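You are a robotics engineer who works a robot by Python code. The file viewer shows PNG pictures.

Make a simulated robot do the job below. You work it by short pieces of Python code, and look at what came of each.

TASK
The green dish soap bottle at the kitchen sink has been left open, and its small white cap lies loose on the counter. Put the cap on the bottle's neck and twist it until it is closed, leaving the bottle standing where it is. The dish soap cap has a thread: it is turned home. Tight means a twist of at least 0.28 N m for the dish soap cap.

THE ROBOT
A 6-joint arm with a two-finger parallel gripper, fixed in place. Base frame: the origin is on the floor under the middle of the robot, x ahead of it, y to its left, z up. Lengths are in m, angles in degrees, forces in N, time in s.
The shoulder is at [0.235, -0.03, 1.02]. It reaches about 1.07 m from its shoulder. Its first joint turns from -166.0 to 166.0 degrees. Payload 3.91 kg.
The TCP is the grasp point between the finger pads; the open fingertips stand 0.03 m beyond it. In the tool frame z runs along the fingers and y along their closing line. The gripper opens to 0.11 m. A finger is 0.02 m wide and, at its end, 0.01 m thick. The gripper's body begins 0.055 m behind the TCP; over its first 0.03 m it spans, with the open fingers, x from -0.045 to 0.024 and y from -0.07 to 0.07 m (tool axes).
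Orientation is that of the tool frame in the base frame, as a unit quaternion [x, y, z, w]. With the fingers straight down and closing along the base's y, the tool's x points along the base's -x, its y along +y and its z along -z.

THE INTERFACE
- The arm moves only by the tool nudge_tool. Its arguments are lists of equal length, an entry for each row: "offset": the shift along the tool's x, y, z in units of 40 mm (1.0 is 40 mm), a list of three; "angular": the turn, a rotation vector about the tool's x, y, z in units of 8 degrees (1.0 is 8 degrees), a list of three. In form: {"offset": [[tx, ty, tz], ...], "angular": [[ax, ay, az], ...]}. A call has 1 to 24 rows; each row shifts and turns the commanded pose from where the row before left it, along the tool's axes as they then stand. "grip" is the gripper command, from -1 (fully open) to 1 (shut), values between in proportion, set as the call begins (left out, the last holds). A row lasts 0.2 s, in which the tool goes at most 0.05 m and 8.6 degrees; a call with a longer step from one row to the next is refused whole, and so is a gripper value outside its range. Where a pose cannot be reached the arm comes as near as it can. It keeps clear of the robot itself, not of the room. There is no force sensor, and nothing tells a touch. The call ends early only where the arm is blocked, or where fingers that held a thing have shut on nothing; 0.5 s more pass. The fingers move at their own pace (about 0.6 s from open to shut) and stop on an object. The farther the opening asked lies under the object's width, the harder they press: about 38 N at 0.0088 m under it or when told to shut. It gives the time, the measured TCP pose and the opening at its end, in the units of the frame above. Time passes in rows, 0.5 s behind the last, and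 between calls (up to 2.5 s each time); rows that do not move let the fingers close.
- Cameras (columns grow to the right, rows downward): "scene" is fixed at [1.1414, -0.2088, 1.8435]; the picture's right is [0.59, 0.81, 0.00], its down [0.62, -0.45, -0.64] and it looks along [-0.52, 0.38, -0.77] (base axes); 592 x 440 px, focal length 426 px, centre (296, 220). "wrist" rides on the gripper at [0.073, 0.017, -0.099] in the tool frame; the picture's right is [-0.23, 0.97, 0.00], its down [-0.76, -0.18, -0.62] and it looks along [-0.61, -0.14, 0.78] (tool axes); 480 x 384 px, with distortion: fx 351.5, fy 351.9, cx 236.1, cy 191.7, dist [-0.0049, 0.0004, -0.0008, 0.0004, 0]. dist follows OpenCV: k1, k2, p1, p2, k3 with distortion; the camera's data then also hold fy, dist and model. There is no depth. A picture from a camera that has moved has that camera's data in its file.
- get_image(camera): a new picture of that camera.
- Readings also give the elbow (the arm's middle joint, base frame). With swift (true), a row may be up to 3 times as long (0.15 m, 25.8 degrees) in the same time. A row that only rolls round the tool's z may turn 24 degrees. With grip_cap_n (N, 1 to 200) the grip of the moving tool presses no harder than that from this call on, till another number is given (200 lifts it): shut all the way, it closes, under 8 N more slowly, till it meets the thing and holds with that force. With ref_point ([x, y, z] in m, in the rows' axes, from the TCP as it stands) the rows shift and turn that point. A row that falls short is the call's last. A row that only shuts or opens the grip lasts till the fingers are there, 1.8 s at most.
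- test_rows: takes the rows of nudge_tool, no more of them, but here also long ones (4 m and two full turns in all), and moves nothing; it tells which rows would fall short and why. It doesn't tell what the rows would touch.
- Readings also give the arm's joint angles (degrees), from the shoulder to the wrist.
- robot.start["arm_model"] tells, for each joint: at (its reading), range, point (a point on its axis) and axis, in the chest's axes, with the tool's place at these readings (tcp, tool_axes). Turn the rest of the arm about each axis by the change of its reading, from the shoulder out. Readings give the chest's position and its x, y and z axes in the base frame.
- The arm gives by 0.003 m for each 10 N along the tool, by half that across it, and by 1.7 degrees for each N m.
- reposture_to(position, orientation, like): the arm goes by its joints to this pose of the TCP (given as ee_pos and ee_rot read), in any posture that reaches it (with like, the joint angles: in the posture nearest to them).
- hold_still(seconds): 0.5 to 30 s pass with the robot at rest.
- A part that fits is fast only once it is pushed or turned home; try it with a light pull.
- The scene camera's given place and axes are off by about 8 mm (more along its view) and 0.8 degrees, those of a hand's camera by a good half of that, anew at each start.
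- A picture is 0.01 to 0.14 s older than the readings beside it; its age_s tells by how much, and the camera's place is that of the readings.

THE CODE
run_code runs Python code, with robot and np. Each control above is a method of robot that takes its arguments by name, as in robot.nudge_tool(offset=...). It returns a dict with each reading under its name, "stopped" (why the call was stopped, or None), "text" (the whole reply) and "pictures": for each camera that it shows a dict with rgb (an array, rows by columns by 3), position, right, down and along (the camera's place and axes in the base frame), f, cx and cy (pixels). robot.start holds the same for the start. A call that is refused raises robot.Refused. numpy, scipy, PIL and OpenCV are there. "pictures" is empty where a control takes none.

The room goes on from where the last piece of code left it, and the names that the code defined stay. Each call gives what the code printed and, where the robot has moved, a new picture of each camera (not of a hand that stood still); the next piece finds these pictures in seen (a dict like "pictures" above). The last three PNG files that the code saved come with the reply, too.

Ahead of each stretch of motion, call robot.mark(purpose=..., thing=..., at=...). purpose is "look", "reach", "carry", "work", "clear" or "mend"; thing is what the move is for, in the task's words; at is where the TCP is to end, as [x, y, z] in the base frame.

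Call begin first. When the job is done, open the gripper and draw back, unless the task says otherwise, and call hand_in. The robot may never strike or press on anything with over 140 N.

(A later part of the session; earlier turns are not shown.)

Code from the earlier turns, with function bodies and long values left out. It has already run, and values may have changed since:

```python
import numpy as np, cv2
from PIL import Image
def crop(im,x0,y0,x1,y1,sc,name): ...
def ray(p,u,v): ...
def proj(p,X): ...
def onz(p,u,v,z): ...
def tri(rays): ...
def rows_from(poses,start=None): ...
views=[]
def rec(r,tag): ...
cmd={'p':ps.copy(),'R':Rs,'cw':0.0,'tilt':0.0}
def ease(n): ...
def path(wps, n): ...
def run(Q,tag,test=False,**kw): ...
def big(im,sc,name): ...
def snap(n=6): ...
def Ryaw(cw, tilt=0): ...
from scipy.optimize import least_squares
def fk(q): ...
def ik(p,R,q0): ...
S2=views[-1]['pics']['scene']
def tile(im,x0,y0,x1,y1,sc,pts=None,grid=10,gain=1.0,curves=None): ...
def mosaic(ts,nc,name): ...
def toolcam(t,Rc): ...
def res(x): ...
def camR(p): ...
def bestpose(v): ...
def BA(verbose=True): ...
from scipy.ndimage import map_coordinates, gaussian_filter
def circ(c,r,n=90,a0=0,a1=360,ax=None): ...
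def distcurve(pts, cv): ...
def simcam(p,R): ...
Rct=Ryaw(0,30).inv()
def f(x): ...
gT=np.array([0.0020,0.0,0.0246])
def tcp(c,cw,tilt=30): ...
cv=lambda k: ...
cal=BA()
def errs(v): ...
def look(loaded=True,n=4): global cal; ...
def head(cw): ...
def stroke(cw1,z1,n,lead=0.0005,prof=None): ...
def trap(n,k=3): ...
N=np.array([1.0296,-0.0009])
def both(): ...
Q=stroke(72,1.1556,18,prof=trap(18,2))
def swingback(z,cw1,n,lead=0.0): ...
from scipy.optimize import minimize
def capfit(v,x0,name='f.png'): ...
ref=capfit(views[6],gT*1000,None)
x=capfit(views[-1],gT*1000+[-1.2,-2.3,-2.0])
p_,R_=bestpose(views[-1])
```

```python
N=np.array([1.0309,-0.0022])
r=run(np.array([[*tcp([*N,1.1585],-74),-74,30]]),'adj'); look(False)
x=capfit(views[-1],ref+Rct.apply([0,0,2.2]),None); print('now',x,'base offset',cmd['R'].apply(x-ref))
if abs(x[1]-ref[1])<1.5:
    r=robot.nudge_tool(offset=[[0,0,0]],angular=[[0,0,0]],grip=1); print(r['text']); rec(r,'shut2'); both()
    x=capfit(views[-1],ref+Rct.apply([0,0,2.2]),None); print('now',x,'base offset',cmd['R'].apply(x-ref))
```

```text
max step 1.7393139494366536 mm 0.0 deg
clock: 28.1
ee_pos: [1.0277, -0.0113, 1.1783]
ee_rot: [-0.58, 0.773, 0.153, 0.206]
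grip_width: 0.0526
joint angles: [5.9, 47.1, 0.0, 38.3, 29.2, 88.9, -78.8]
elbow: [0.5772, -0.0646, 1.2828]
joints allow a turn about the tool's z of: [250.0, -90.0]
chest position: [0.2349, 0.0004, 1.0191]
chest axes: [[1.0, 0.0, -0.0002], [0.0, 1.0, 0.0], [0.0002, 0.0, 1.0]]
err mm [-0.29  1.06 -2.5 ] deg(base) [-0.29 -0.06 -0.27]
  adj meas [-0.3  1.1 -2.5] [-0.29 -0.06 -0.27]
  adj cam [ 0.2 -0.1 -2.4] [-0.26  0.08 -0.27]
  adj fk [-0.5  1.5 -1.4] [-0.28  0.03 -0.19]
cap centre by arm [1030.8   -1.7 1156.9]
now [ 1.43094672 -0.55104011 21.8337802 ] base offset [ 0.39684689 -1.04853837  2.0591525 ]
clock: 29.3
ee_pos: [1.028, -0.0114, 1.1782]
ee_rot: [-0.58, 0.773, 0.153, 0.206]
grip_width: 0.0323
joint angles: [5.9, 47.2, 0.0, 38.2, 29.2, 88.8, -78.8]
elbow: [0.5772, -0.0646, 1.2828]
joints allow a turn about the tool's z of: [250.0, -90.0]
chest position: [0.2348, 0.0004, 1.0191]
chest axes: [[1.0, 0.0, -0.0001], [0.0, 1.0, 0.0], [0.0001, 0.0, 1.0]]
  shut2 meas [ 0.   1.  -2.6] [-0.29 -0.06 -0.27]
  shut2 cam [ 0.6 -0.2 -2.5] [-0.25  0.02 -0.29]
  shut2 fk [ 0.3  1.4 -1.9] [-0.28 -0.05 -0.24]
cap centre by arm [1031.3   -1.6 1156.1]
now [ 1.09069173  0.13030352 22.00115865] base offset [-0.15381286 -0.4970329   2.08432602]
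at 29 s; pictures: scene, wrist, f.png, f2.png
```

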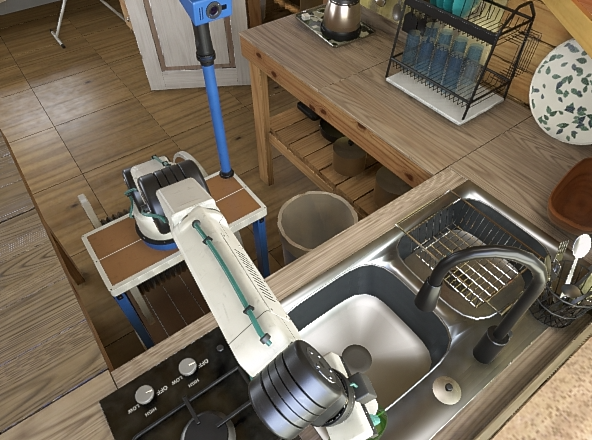

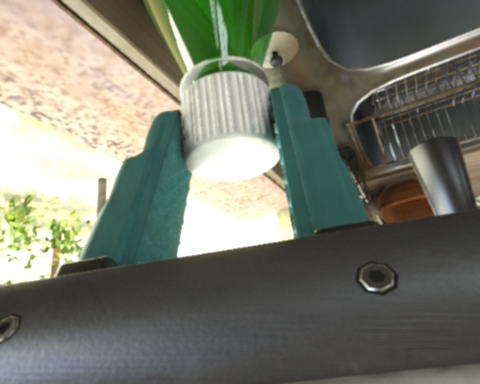

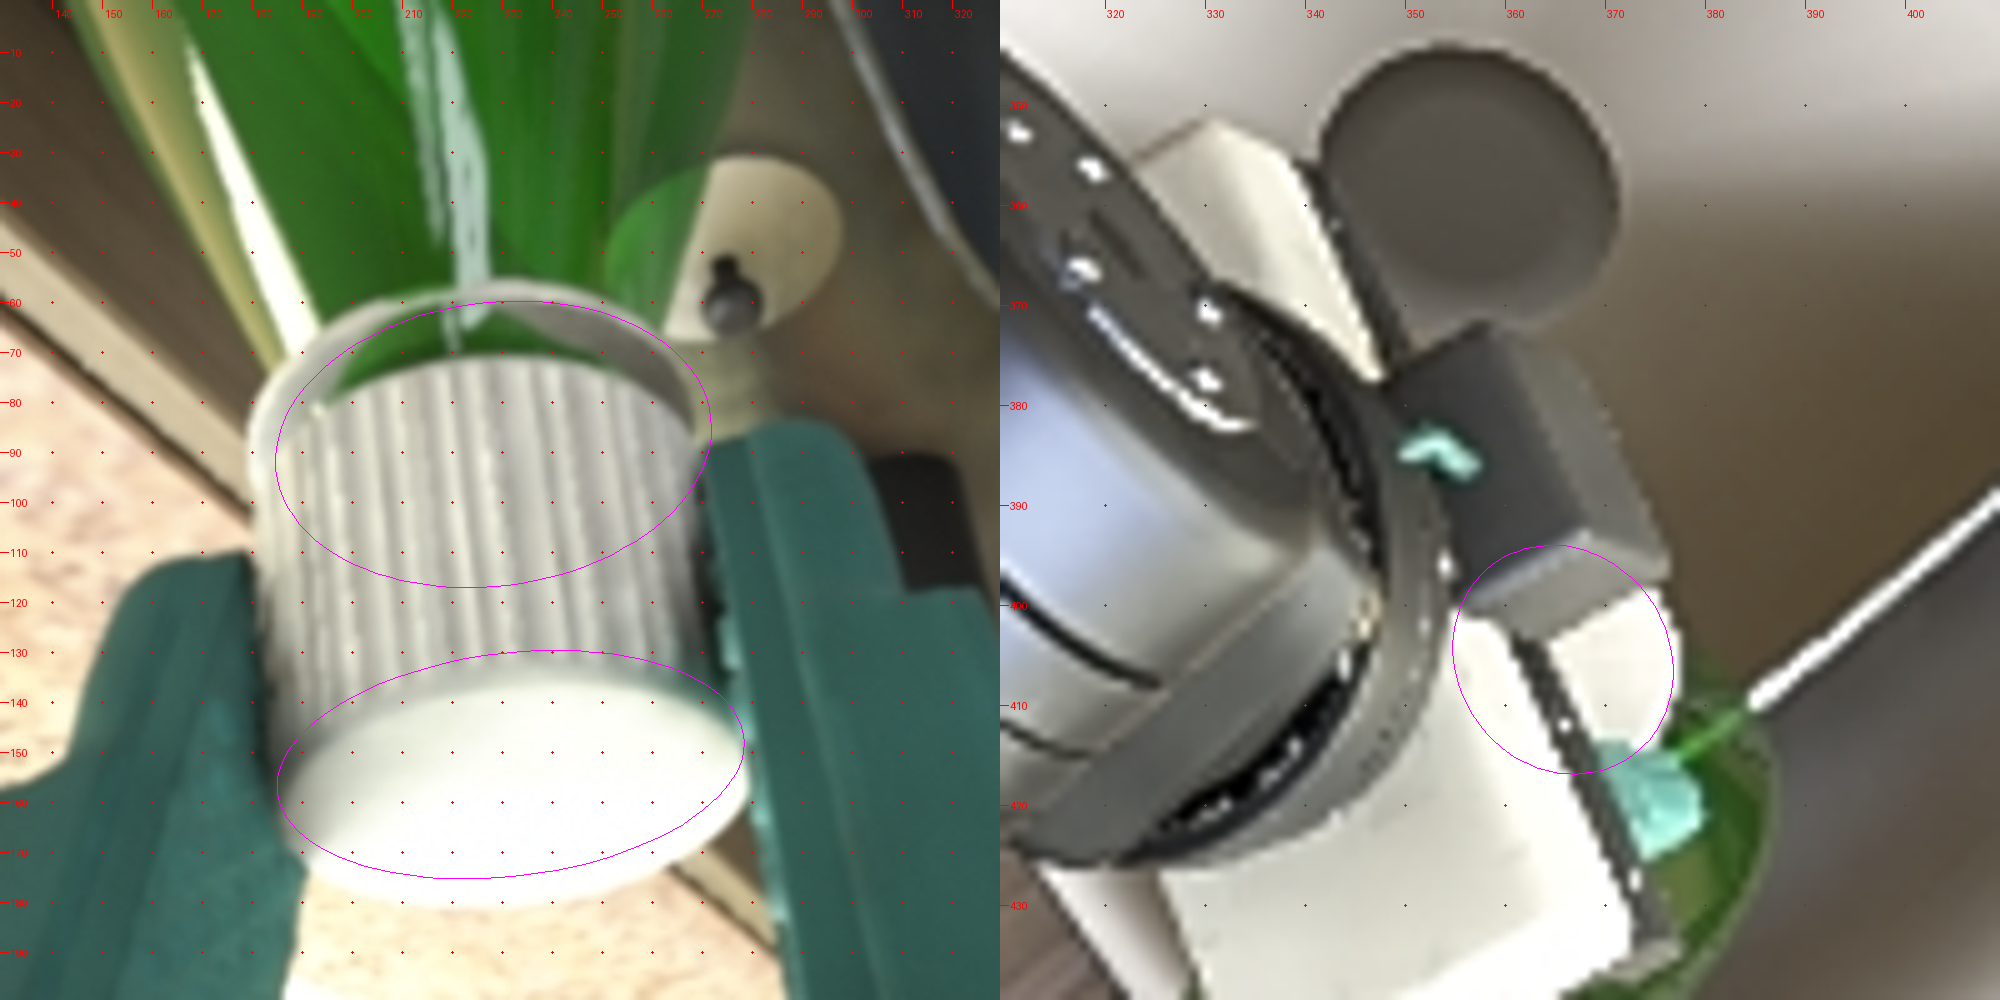

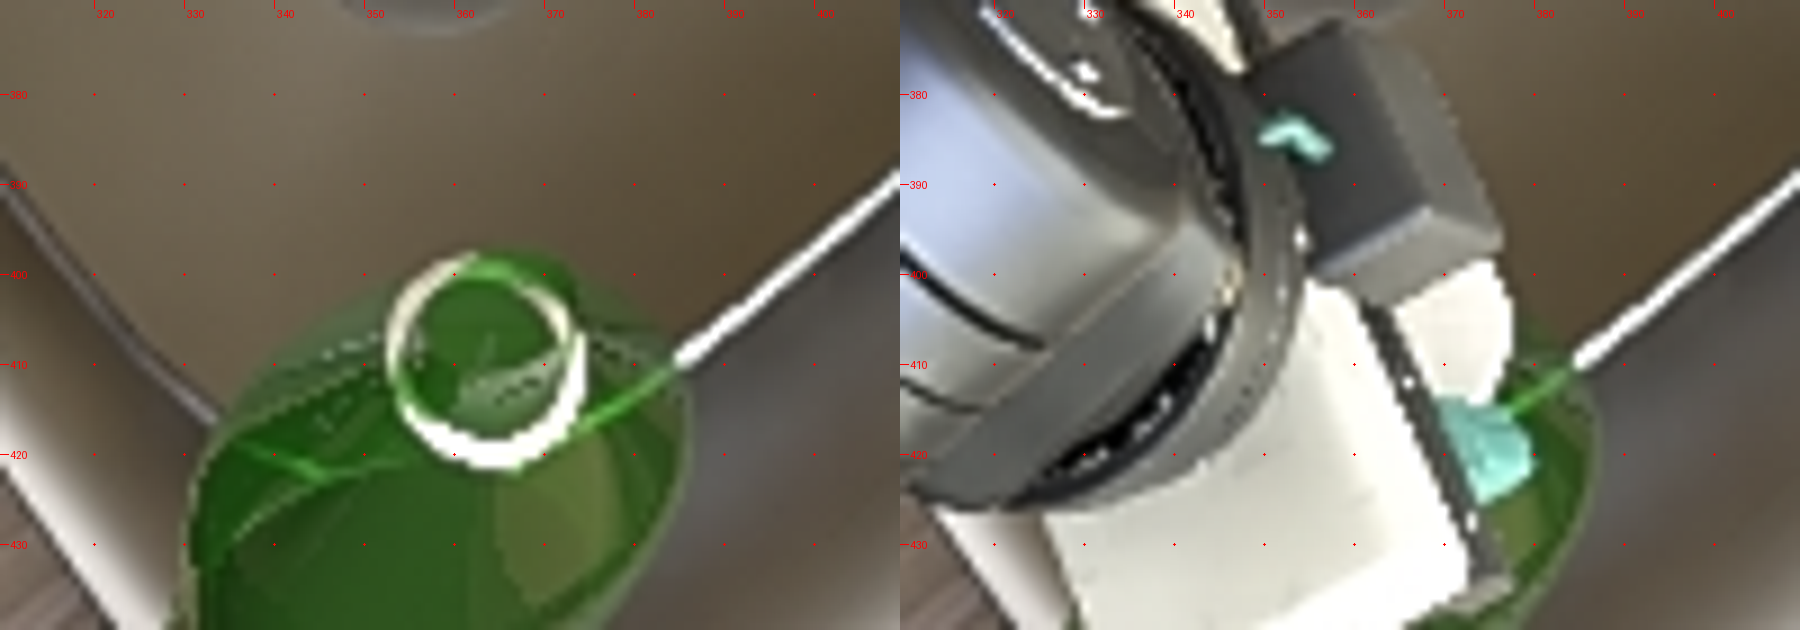

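```python
N=np.array([1.0306,-0.0021])
def pressed(Q,dz,k=4):
    Q=Q.copy(); Q[:,2]-=dz*np.minimum(1,np.arange(1,len(Q)+1)/k); return Q
robot.mark(purpose='work',thing='dish soap cap',at=tcp([*N,1.155],72).tolist())
Q=pressed(stroke(20,1.1578,15,lead=0.0011,prof=trap(15,2)),0.0055)
r=run(Q,'t2a'); both()
x=capfit(views[-1],x,None); print('now',x)
```

```text
max step 1.9568995775728468 mm 7.230769230769241 deg
clock: 32.9
ee_pos: [1.0195, 0.0013, 1.1779]
ee_rot: [0.168, 0.95, -0.048, 0.257]
grip_width: 0.0323
joint angles: [-5.7, 31.6, 0.0, 65.1, -15.5, 56.7, 31.2]
elbow: [0.4934, -0.0006, 1.3659]
joints allow a turn about the tool's z of: [140.0, -200.0]
chest position: [0.2345, 0.0003, 1.0192]
chest axes: [[1.0, -0.0001, 0.0002], [0.0001, 1.0, 0.0001], [-0.0002, -0.0001, 1.0]]
err mm [-2.2   0.16  3.3 ] deg(base) [-0.37 -0.21 -0.13]
  t2a meas [-2.2  0.2  3.3] [-0.37 -0.21 -0.13]
  t2a cam [-1.4  0.8  3.1] [-0.36 -0.16 -0.21]
  t2a fk [-1.4  1.7  3.2] [-0.37 -0.13 -0.11]
cap centre by arm [1030.    -1.8 1155.5]
now [ 1.00641337  0.19223885 22.64423465]
at 33 s; pictures: scene, wrist, f.png, f2.png
```

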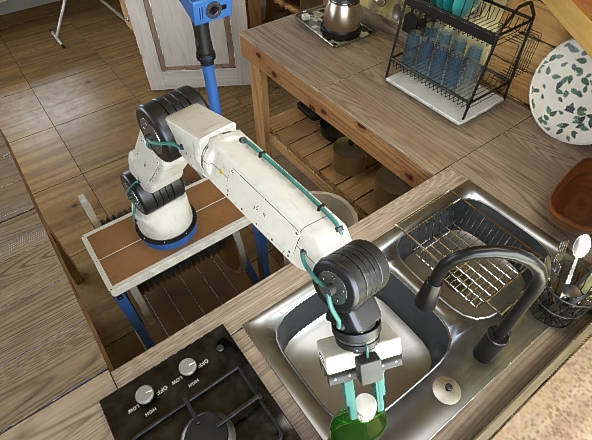

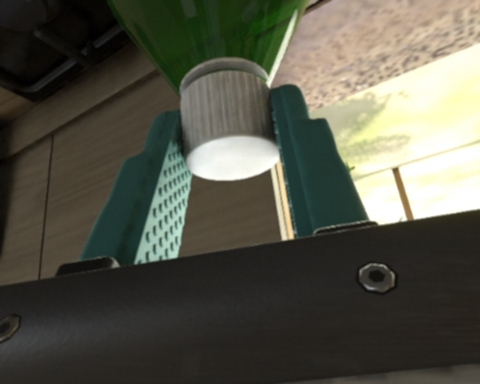

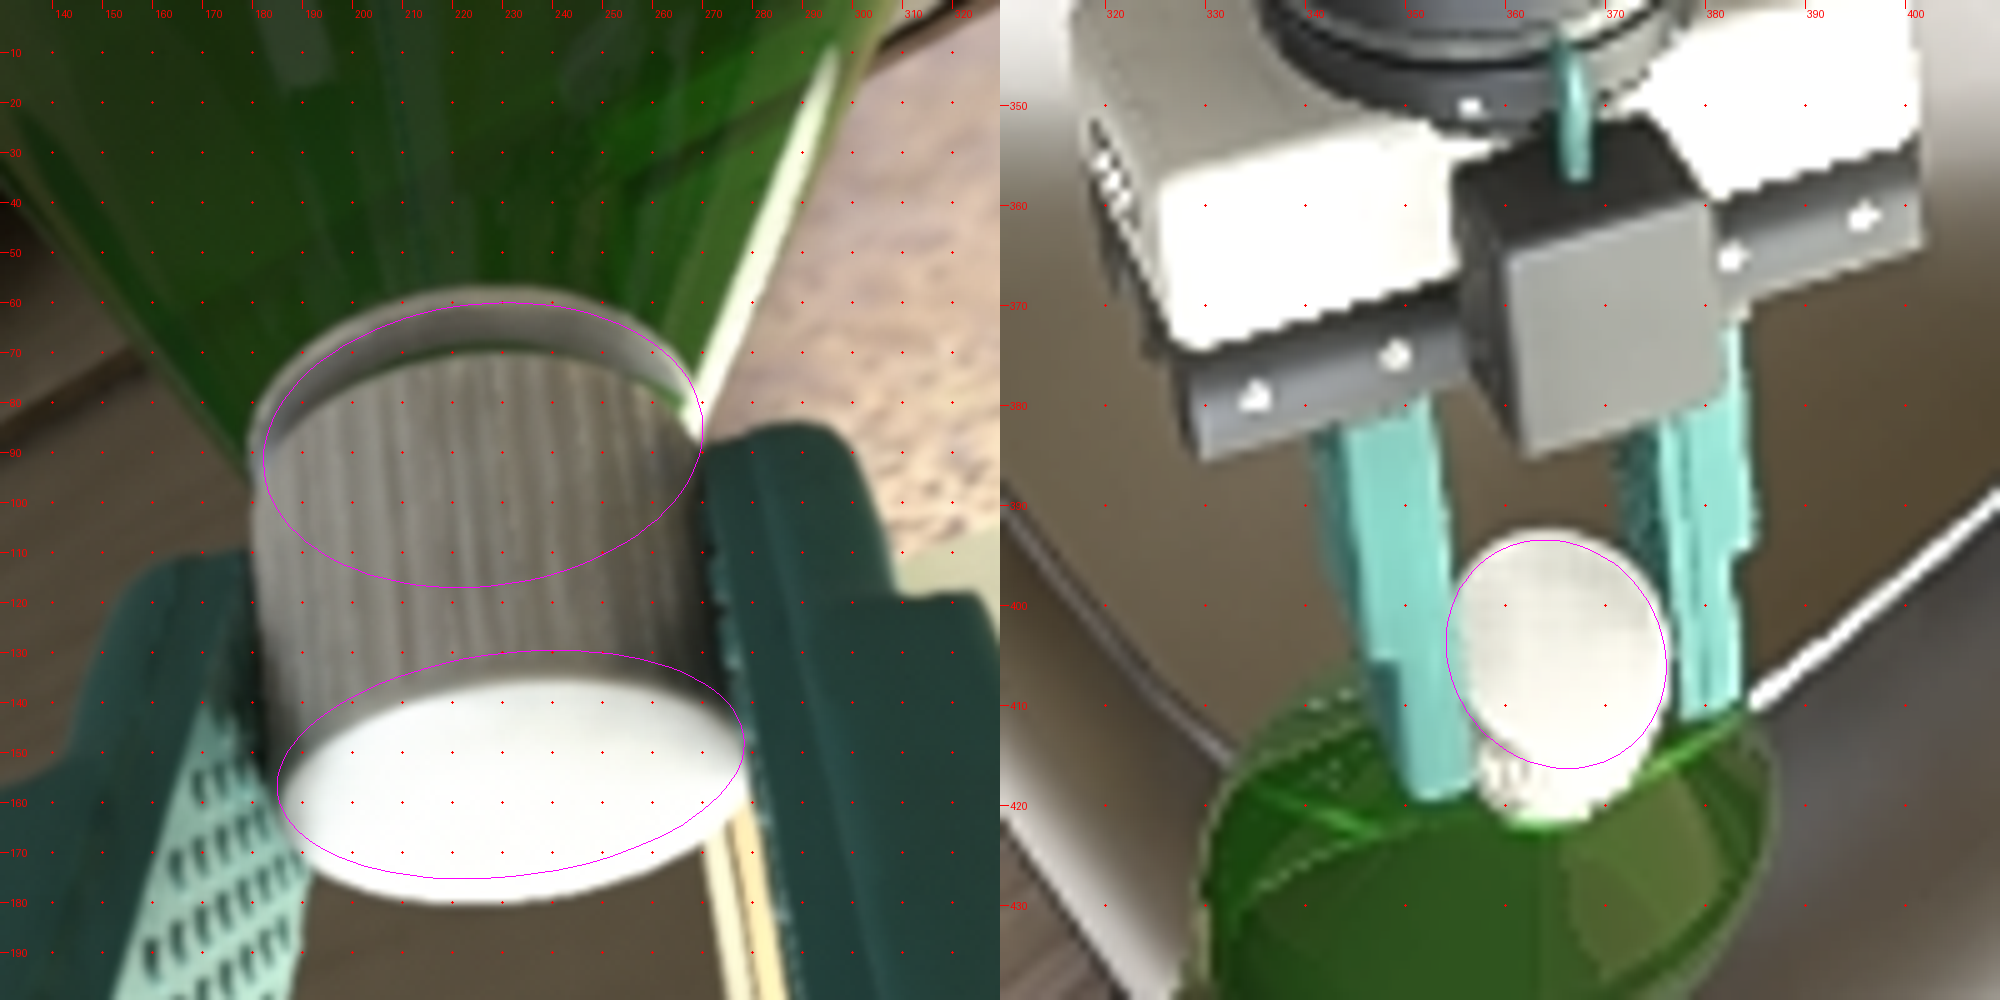

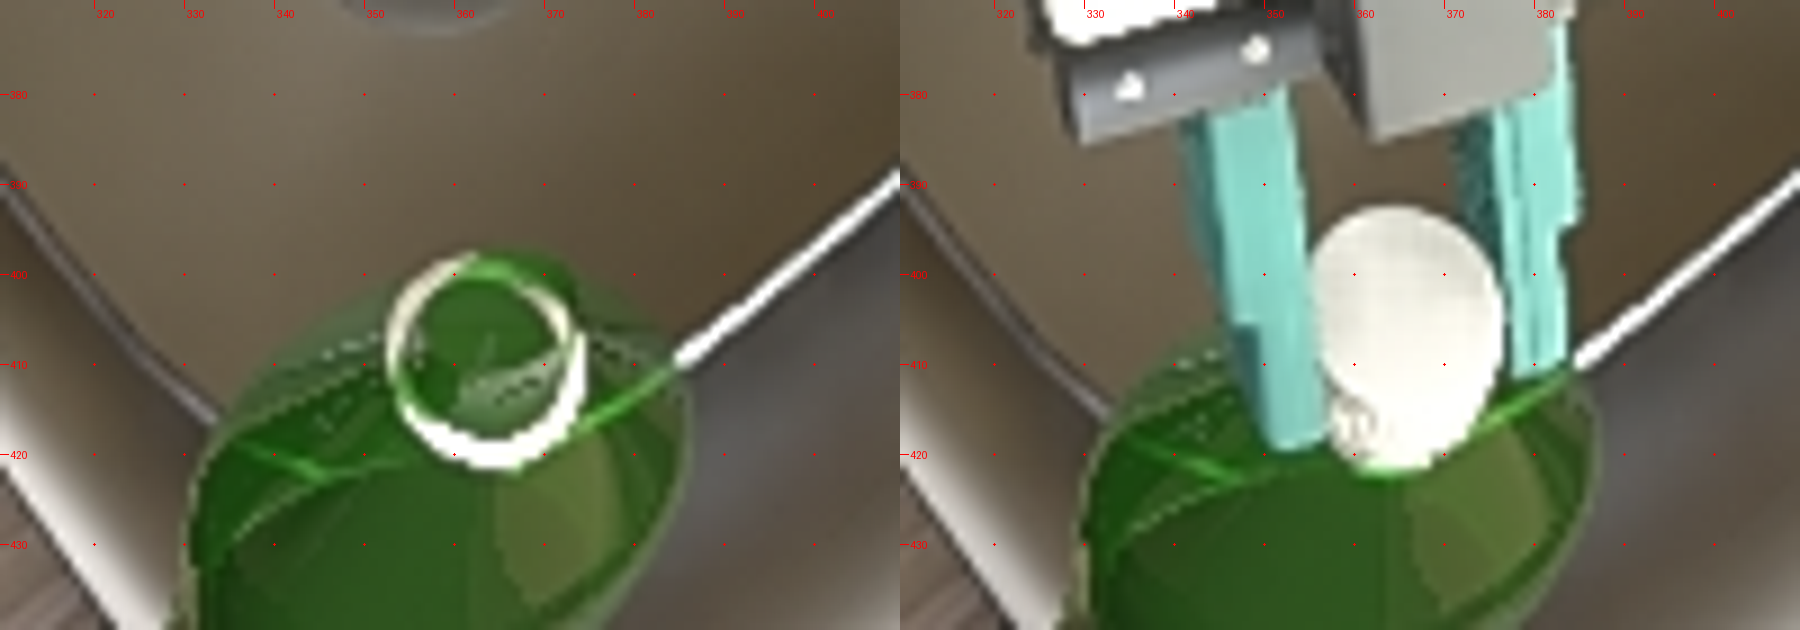

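```python
def green(im): 
    im=im.astype(float); return (im[...,1]-im[...,0])/(im[...,1]+im[...,0]+5)
def outline(im,angs):
    G=gaussian_filter(green(im),.5); c0=proj(cal['S'],[1.03,-0.001,1.06])[0]; out=[]
    for a in np.radians(angs):
        t=np.arange(36,14,-.05); P=c0+t[:,None]*[np.cos(a),np.sin(a)]
        ok=P[:,1]<439; P=P[ok]; g=map_coordinates(G,P[:,::-1].T,order=1)
        i=np.argmax(g>0.05); out.append(P[i] if i>0 else [np.nan,np.nan])
    return np.array(out)
def byaw(im,angs):
    A=np.r_[np.arange(150,245,3.),np.arange(312,392,3.)]
    o0=outline(S2['avg'],A);o0=o0[~np.isnan(o0[:,0])]
    X0=np.array([onz(cal['S'],u,v,1.06)[:2] for u,v in o0])*1000-[1030,-1]
    o=outline(im,angs);o=o[~np.isnan(o[:,0])]
    X=np.array([onz(cal['S'],u,v,1.06)[:2] for u,v in o])*1000-[1030,-1]
    def f(x):
        a=np.radians(x[0]);M=np.array([[np.cos(a),-np.sin(a)],[np.sin(a),np.cos(a)]])
        return np.r_[distcurve((X-x[1:])@M.T,X0),x[1:]*.2]
    so=least_squares(f,[0,0,0],loss='cauchy',f_scale=.5); return so.x.round(2),np.median(np.abs(so.fun)).round(2)
AN=np.r_[np.arange(156,235,3.),np.arange(330,386,3.)]
for v in views:
    if v['tag'] in('carry1','t1a','t1b','t2a'): print(v['tag'],byaw(v['pics']['scene']['avg'],AN))
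tile(views[-1]['pics']['scene']['rgb'],310,370,410,440,10,pts=outline(S2['avg'],AN)[~np.isnan(outline(S2['avg'],AN)[:,0])]).save('f.png')
```

```text
carry1 (array([-0.01, -0.01, -0.03]), np.float64(0.03))
t1a (array([ 0.82,  0.86, -0.39]), np.float64(0.11))
t1b (array([ 3.52,  0.23, -0.14]), np.float64(0.14))
t2a (array([ 6.96, -0.13, -0.15]), np.float64(0.25))
at 33 s; pictures: f.png
```

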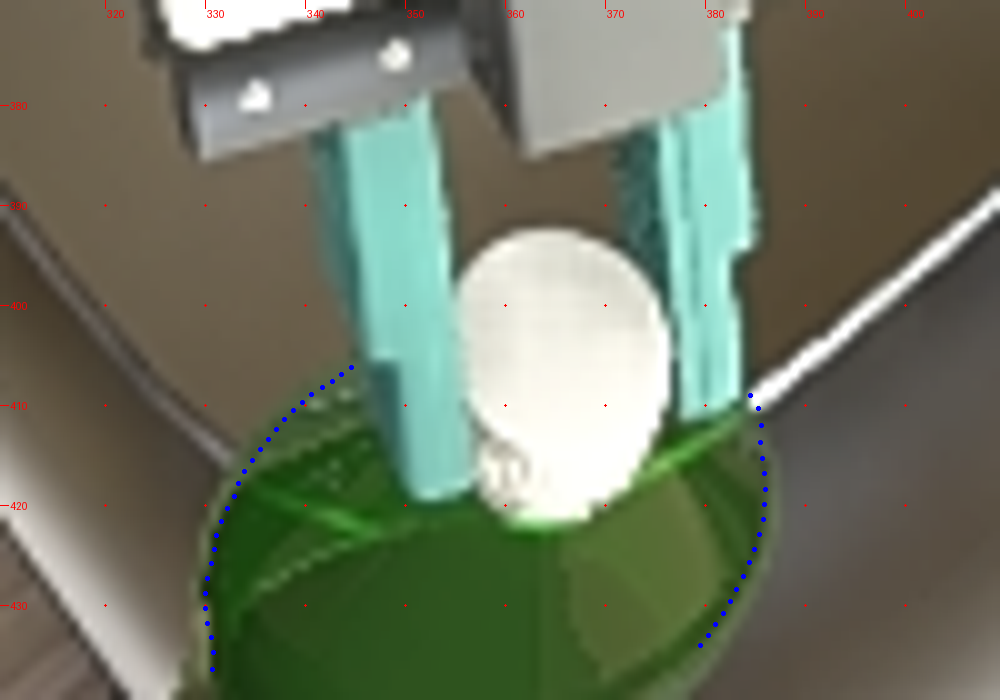

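```python
N=np.array([1.0307,-0.0021])
Q=pressed(stroke(73,1.1519,8,lead=0.0015,prof=trap(8,1)),0.0015,2); run(Q,'',test=True)
r=run(Q,'t2b'); both()
x=capfit(views[-1],x,None); print('now',x); print('bottle',byaw(views[-1]['pics']['scene']['avg'],AN))
```

```text
max step 1.463736996802483 mm 7.571428571428582 deg
every row is in reach
max step 1.463736996802483 mm 7.571428571428582 deg
clock: 34.8
ee_pos: [1.0263, 0.0092, 1.1774]
ee_rot: [0.572, 0.777, -0.156, 0.21]
grip_width: 0.0323
joint angles: [-10.3, 48.4, 0.0, 36.4, -30.1, 91.2, 81.3]
elbow: [0.5803, 0.0321, 1.2713]
joints allow a turn about the tool's z of: [90.0, -250.0]
chest position: [0.2344, 0.0005, 1.0192]
chest axes: [[1.0, 0.0001, 0.0004], [-0.0001, 1.0, 0.0], [-0.0004, 0.0, 1.0]]
err mm [-1.75  2.63  4.7 ] deg(base) [-0.36  0.02  0.25]
  t2b meas [-1.7  2.6  4.7] [-0.36  0.02  0.25]
  t2b cam [-2.3  3.1  4.8] [-0.48  0.08  0.16]
  t2b fk [-2.4  3.1  4.5] [-0.36  0.1   0.22]
cap centre by arm [1029.    -0.7 1155.1]
now [ 1.17736236  0.34132236 22.41824034]
bottle (array([ 11.95, -10.2 ,   8.06]), np.float64(2.2))
at 35 s; pictures: scene, wrist, f.png, f2.png
```

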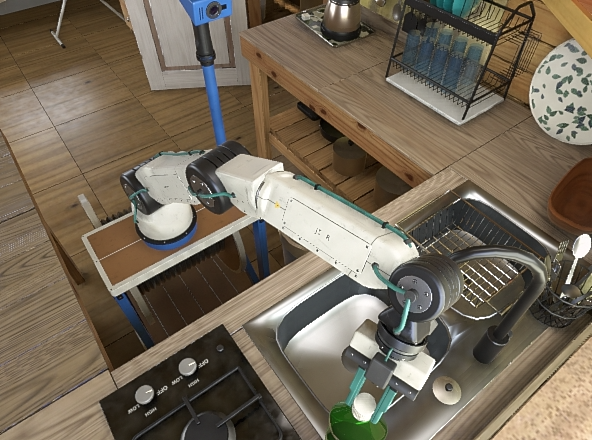

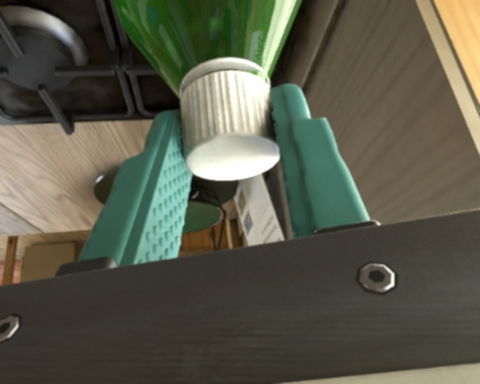

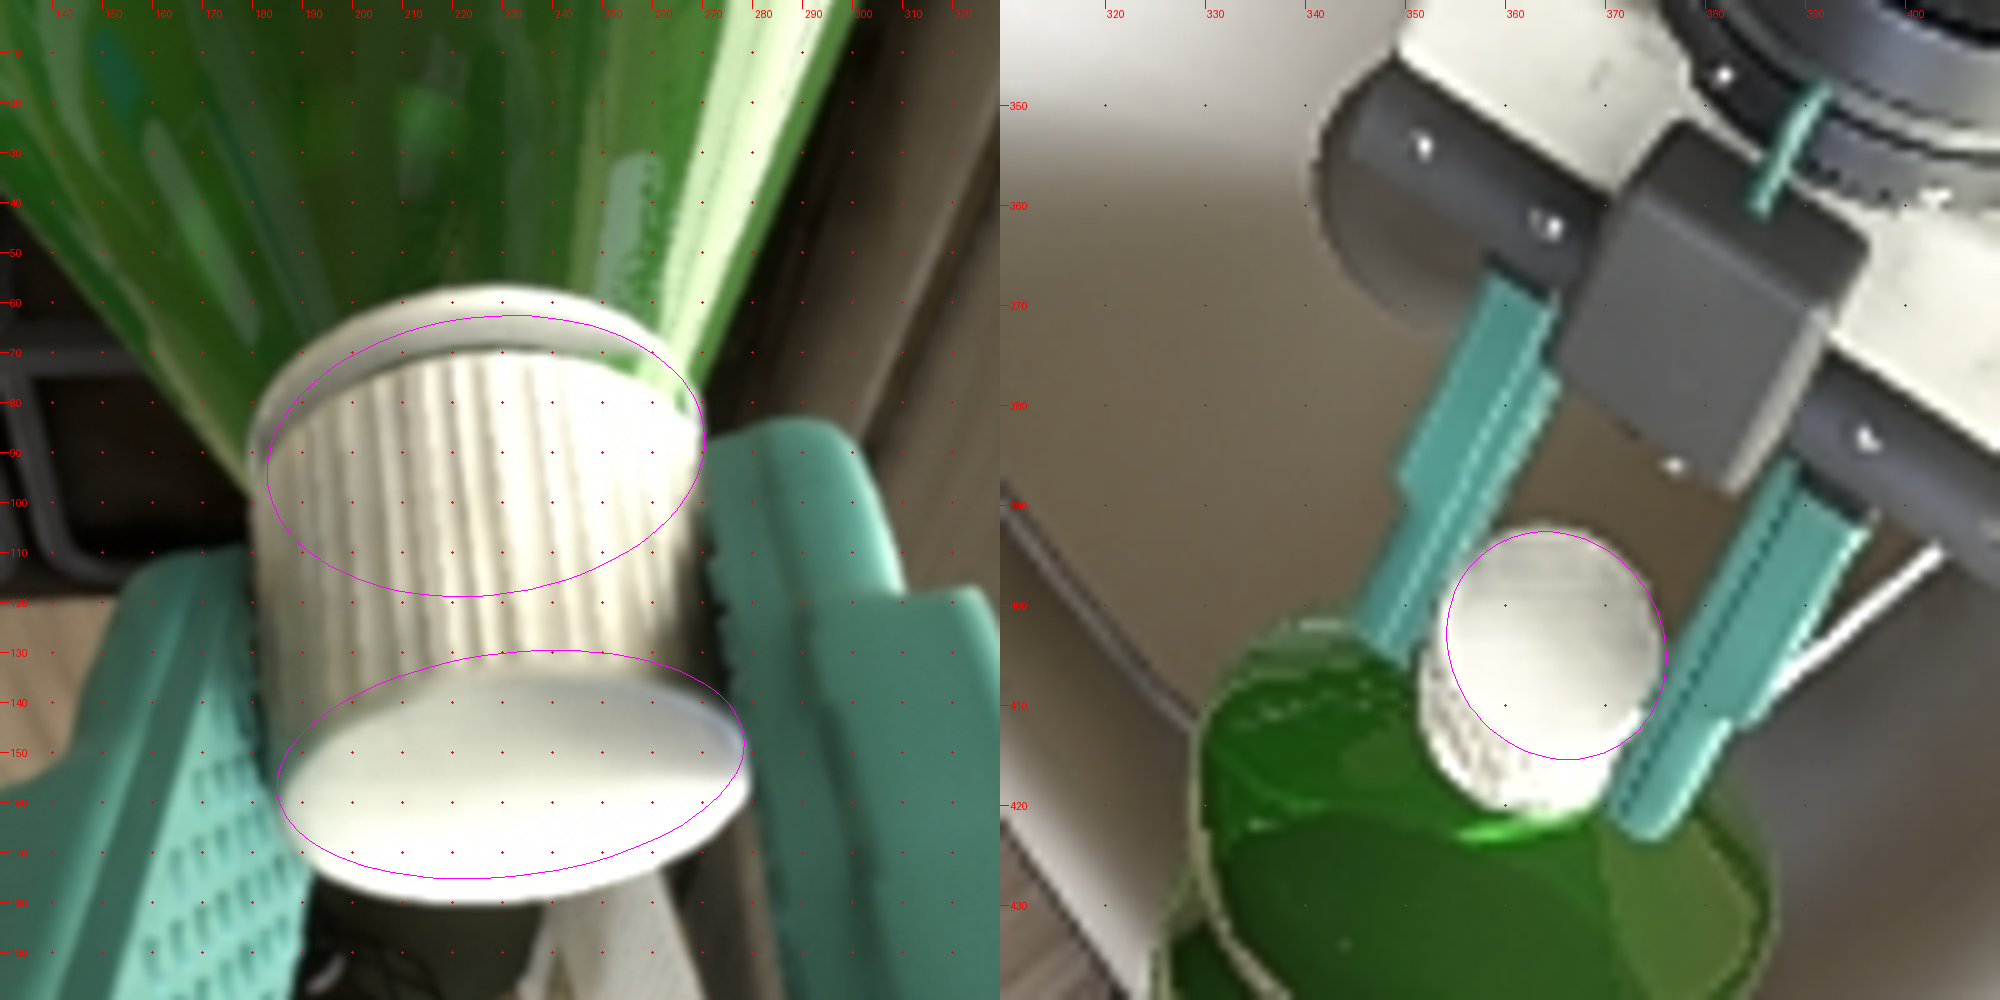

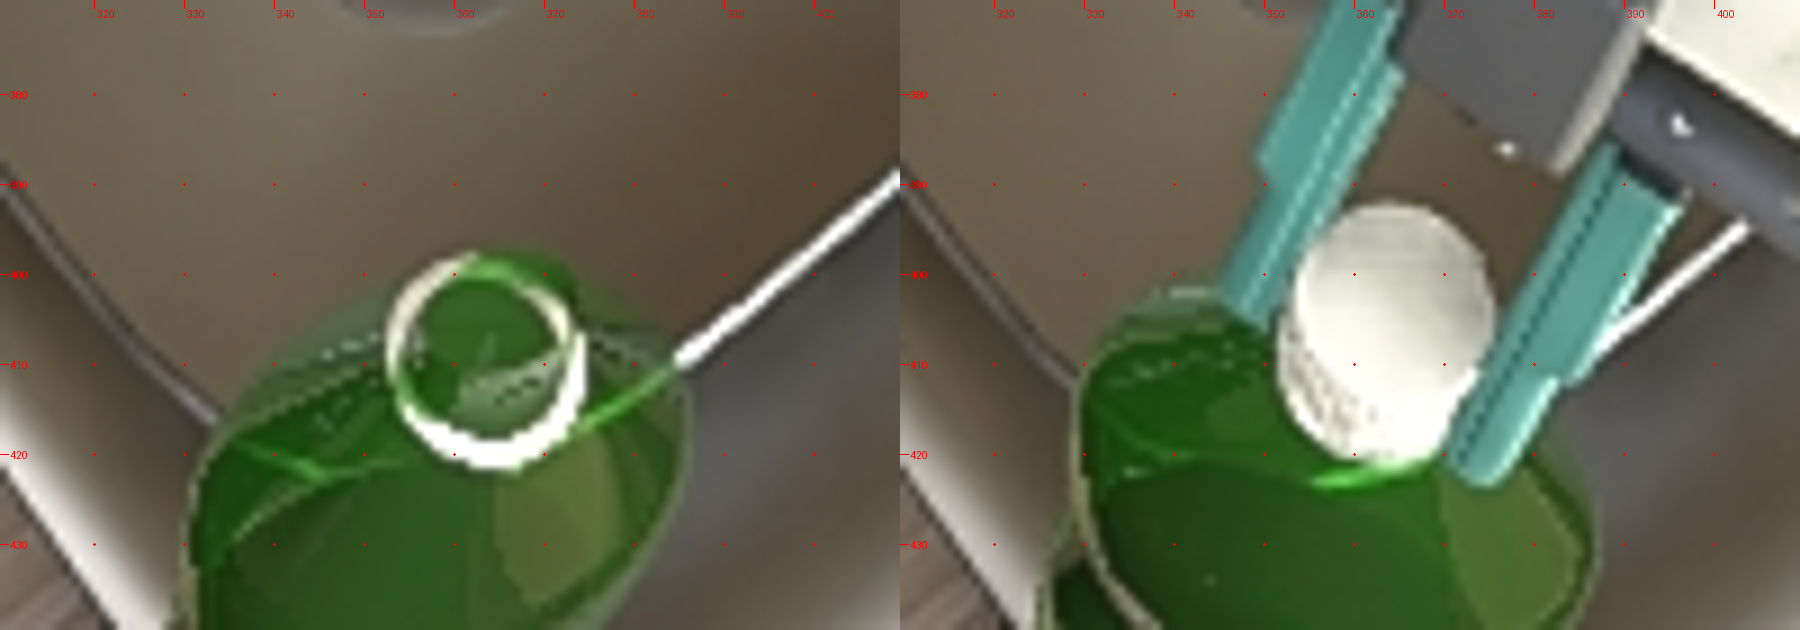

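```python
from scipy.spatial import ConvexHull
def outl(im,angs):
    o=outline(im,angs); return o[~np.isnan(o[:,0])]
def hull(par,yaw,dx=0,dy=0):
    P=[];t=np.linspace(0,2*np.pi,120,endpoint=False);a=np.radians(-yaw)
    M=np.array([[np.cos(a),-np.sin(a)],[np.sin(a),np.cos(a)]])
    for z,k in ((1.045,par[4]),(1.062,1),(1.08,par[5])):
        E=np.stack([par[0]*k*np.cos(t),par[1]*k*np.sin(t)],1)@M.T+[1030+par[2]+dx,-1+par[3]+dy]
        P.append(np.c_[E/1000,np.full(len(t),z)])
    U=proj(cal['S'],np.vstack(P));h=ConvexHull(U).vertices; return U[np.r_[h,h[0]]]
vt={v['tag']:v for v in views}
oA=outl(S2['avg'],np.r_[np.arange(168,245,4.),np.arange(312,392,4.)])
oB=outl(vt['t2b']['pics']['scene']['avg'],np.r_[np.arange(180,240,4.),np.arange(352,388,3.)])
so=least_squares(lambda x:np.r_[distcurve(oA,hull(x,x[6])),distcurve(oB,hull(x,x[7],-0.7,0)),(x[4]-.97)*3,(x[5]-.93)*3],[33,50,0,0,.97,.93,0,55],loss='soft_l1',f_scale=.3,diff_step=None)
bpar=so.x; print(bpar.round(2),np.abs(so.fun).mean())
def byaw(im,y0,angs=np.r_[np.arange(172,236,3.),np.arange(348,388,3.)]):
    o=outl(im,angs)
    so=least_squares(lambda x:np.r_[distcurve(o,hull(bpar,x[0]+bpar[6],x[1],x[2])),x[1:]*.1],[y0,0,0],loss='soft_l1',f_scale=.3)
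    return so.x.round(2),np.abs(so.fun).mean().round(2)
for k,y0 in (('carry1',0),('t1b',3),('t2a',7),('t2b',55)): print(k,byaw(vt[k]['pics']['scene']['avg'],y0))
def ribs(v,xc):
    im=v['pics']['wrist']['avg'].mean(2); rows=[]
    for h in np.linspace(-.009,.008,30):
        U=proj(cal['T'],circ(xc/1000+Rct.apply([0,0,h]),.0168,481,a0=110,a1=230,ax=Rct)); rows.append(map_coordinates(im,U[:,::-1].T,order=3))
    p=np.mean(rows,0); p=p-gaussian_filter(p,25); return p/p.std()
def ribplot(vs,name='f.png'):
    rows=[np.tile(np.clip(128+50*ribs(v,capfit(v,x,None)),0,255),(40,1)) for v in vs]
    Image.fromarray(np.vstack(rows).astype(np.uint8)).resize((481*3,len(vs)*100),Image.NEAREST).save(name)
ribplot([vt[k] for k in ('down2','t1a','t1b','shut2','t2a','t2b')])
mosaic([tile(vt[k]['pics']['wrist']['rgb'],200,40,260,80,10) for k in ('down2','t1a','t1b','shut2','t2a','t2b')],3,'f2.png')
```

```text
[32.55 49.84 -2.07  3.22  1.02  0.89 15.22 58.1 ] 0.18200969116136823
carry1 (array([ 0.12, -0.02,  0.5 ]), np.float64(0.07))
t1b (array([3.82, 0.47, 0.22]), np.float64(0.08))
t2a (array([7.27, 0.31, 0.22]), np.float64(0.1))
t2b (array([41.61, -1.15, -0.29]), np.float64(0.16))
at 35 s; pictures: f.png, f2.png
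```

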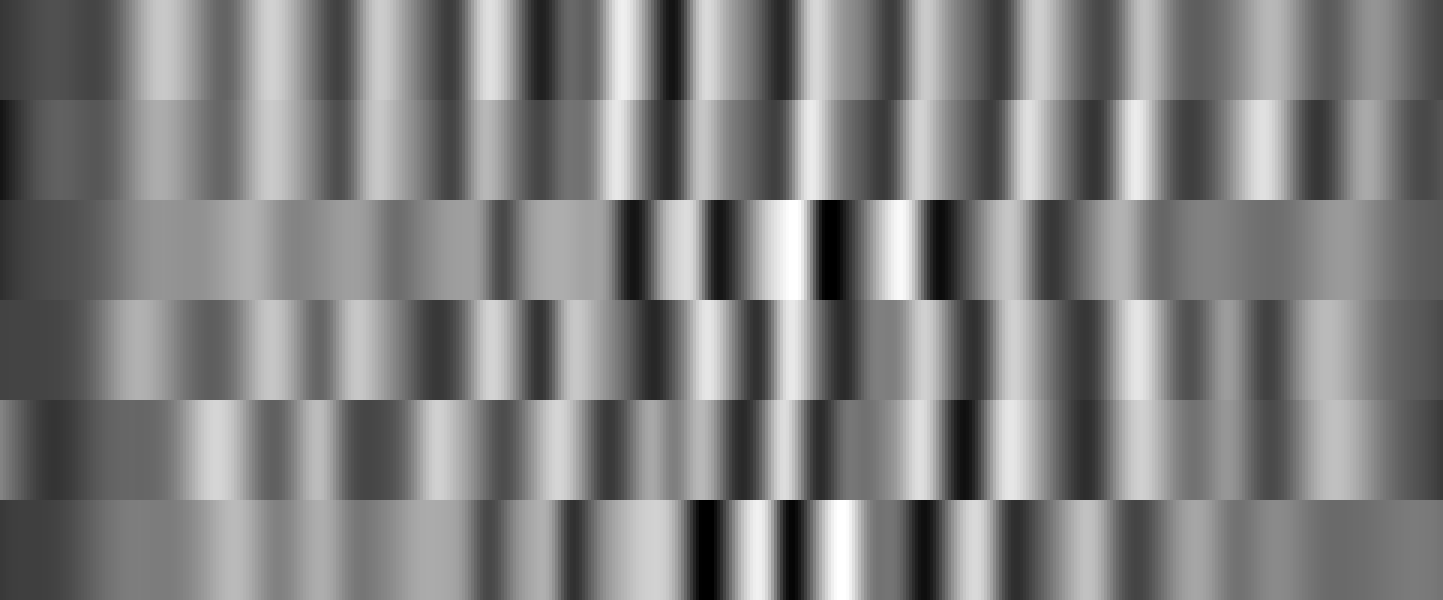

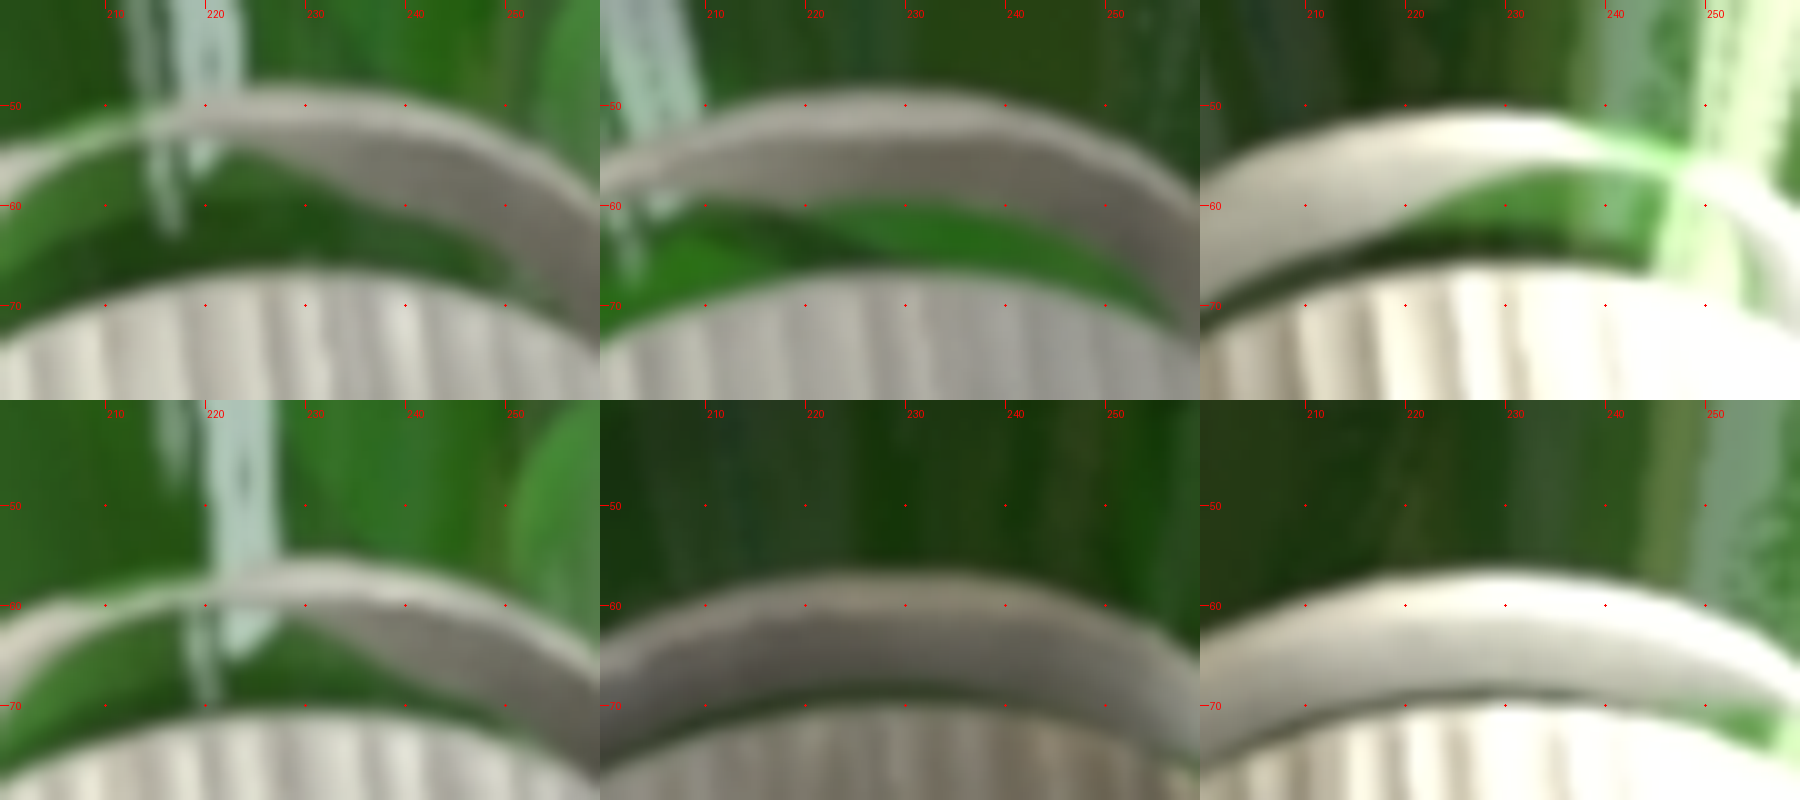

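```python
def vert(z,lead,n):
    cw=cmd['cw']; c0=cmd['p']+cmd['R'].apply(gT); c1=np.r_[N,z]+lead*head(cw)
    return np.array([[*tcp(c0+(c1-c0)*t,cw),cw,30] for t in ease(n)])
robot.mark(purpose='mend',thing='dish soap bottle',at=tcp([*N,1.158],15).tolist())
N=np.array([1.0303,-0.0021])
r=run(vert(1.1580,0.0005,3),'unload'); both()
x=capfit(views[-1],x,None); print('now',x); print('bottle',byaw(views[-1]['pics']['scene']['avg'],42))
def relrot(va,vb,mask=None):
    A=cv2.cvtColor(va['pics']['wrist']['rgb'],cv2.COLOR_RGB2GRAY);B=cv2.cvtColor(vb['pics']['wrist']['rgb'],cv2.COLOR_RGB2GRAY)
    m=np.zeros_like(A);m[:250,:75]=255;m[:150,:105]=255;m[190:238,200:275]=255;m[:195,375:]=255
    p=cv2.goodFeaturesToTrack(A,60,.02,8,mask=m);q,st,_=cv2.calcOpticalFlowPyrLK(A,B,p,None,winSize=(15,15),maxLevel=1)
    return np.c_[p[:,0],(q-p)[:,0]][st[:,0]==1]
print(relrot(views[-2],views[-1]).round(2)[:25])
ribplot(views[-2:],'f3.png')
```

```text
max step 3.8455785443733492 mm 0.0 deg
clock: 35.5
ee_pos: [1.0268, 0.0088, 1.1774]
ee_rot: [0.574, 0.777, -0.156, 0.208]
grip_width: 0.0323
joint angles: [-10.2, 48.6, 0.0, 35.9, -30.0, 91.6, 81.2]
elbow: [0.5806, 0.0283, 1.2736]
joints allow a turn about the tool's z of: [90.0, -250.0]
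chest position: [0.2348, 0.0004, 1.0191]
chest axes: [[1.0, 0.0, -0.0001], [0.0, 1.0, 0.0], [0.0001, 0.0, 1.0]]
err mm [-0.56  1.27 -2.9 ] deg(base) [-0.18  0.16  0.03]
  unload meas [-0.6  1.3 -2.9] [-0.18  0.16  0.03]
  unload cam [-0.6  0.1 -2.8] [-0.34  0.18 -0.07]
  unload fk [-1.7  1.1 -2.4] [-0.27  0.22  0.02]
cap centre by arm [1029.4   -1.9 1155.4]
now [ 1.17885193  0.32032509 22.46053523]
bottle (array([42.47, -0.87, -0.61]), np.float64(0.17))
[[ 75.   123.     1.39   0.21]
 [ 16.   237.     2.64  -0.18]
 [478.   102.    -0.38  -5.09]
 [ 73.   131.     1.47   0.28]
 [242.   233.     1.68   0.43]
 [ 59.   123.     1.54   0.37]
 [248.   212.     1.69  -0.25]
 [230.   219.     1.62   0.3 ]
 [212.   227.     1.64   0.02]
 [240.   215.     1.66  -0.3 ]
 [225.   211.     1.61   0.13]
 [232.   199.     1.7    0.25]
 [ 39.    91.     1.43   0.13]
 [ 10.   243.     2.6   -0.14]
 [  1.   202.     2.97   0.46]
 [ 69.    40.     0.76  -0.51]
 [  7.    73.     1.55   0.31]
 [ 41.   232.     1.96  -0.23]
 [241.   191.     1.69   0.43]
 [ 52.   117.     1.54   0.3 ]
 [220.   219.     1.81  -0.21]
 [262.   234.     1.52  -0.12]
 [218.   207.     1.74   0.36]
 [434.     1.     1.75  -0.19]
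 [272.   216.     1.32   0.  ]]
at 36 s; pictures: scene, wrist, f.png, f2.png, f3.png
```

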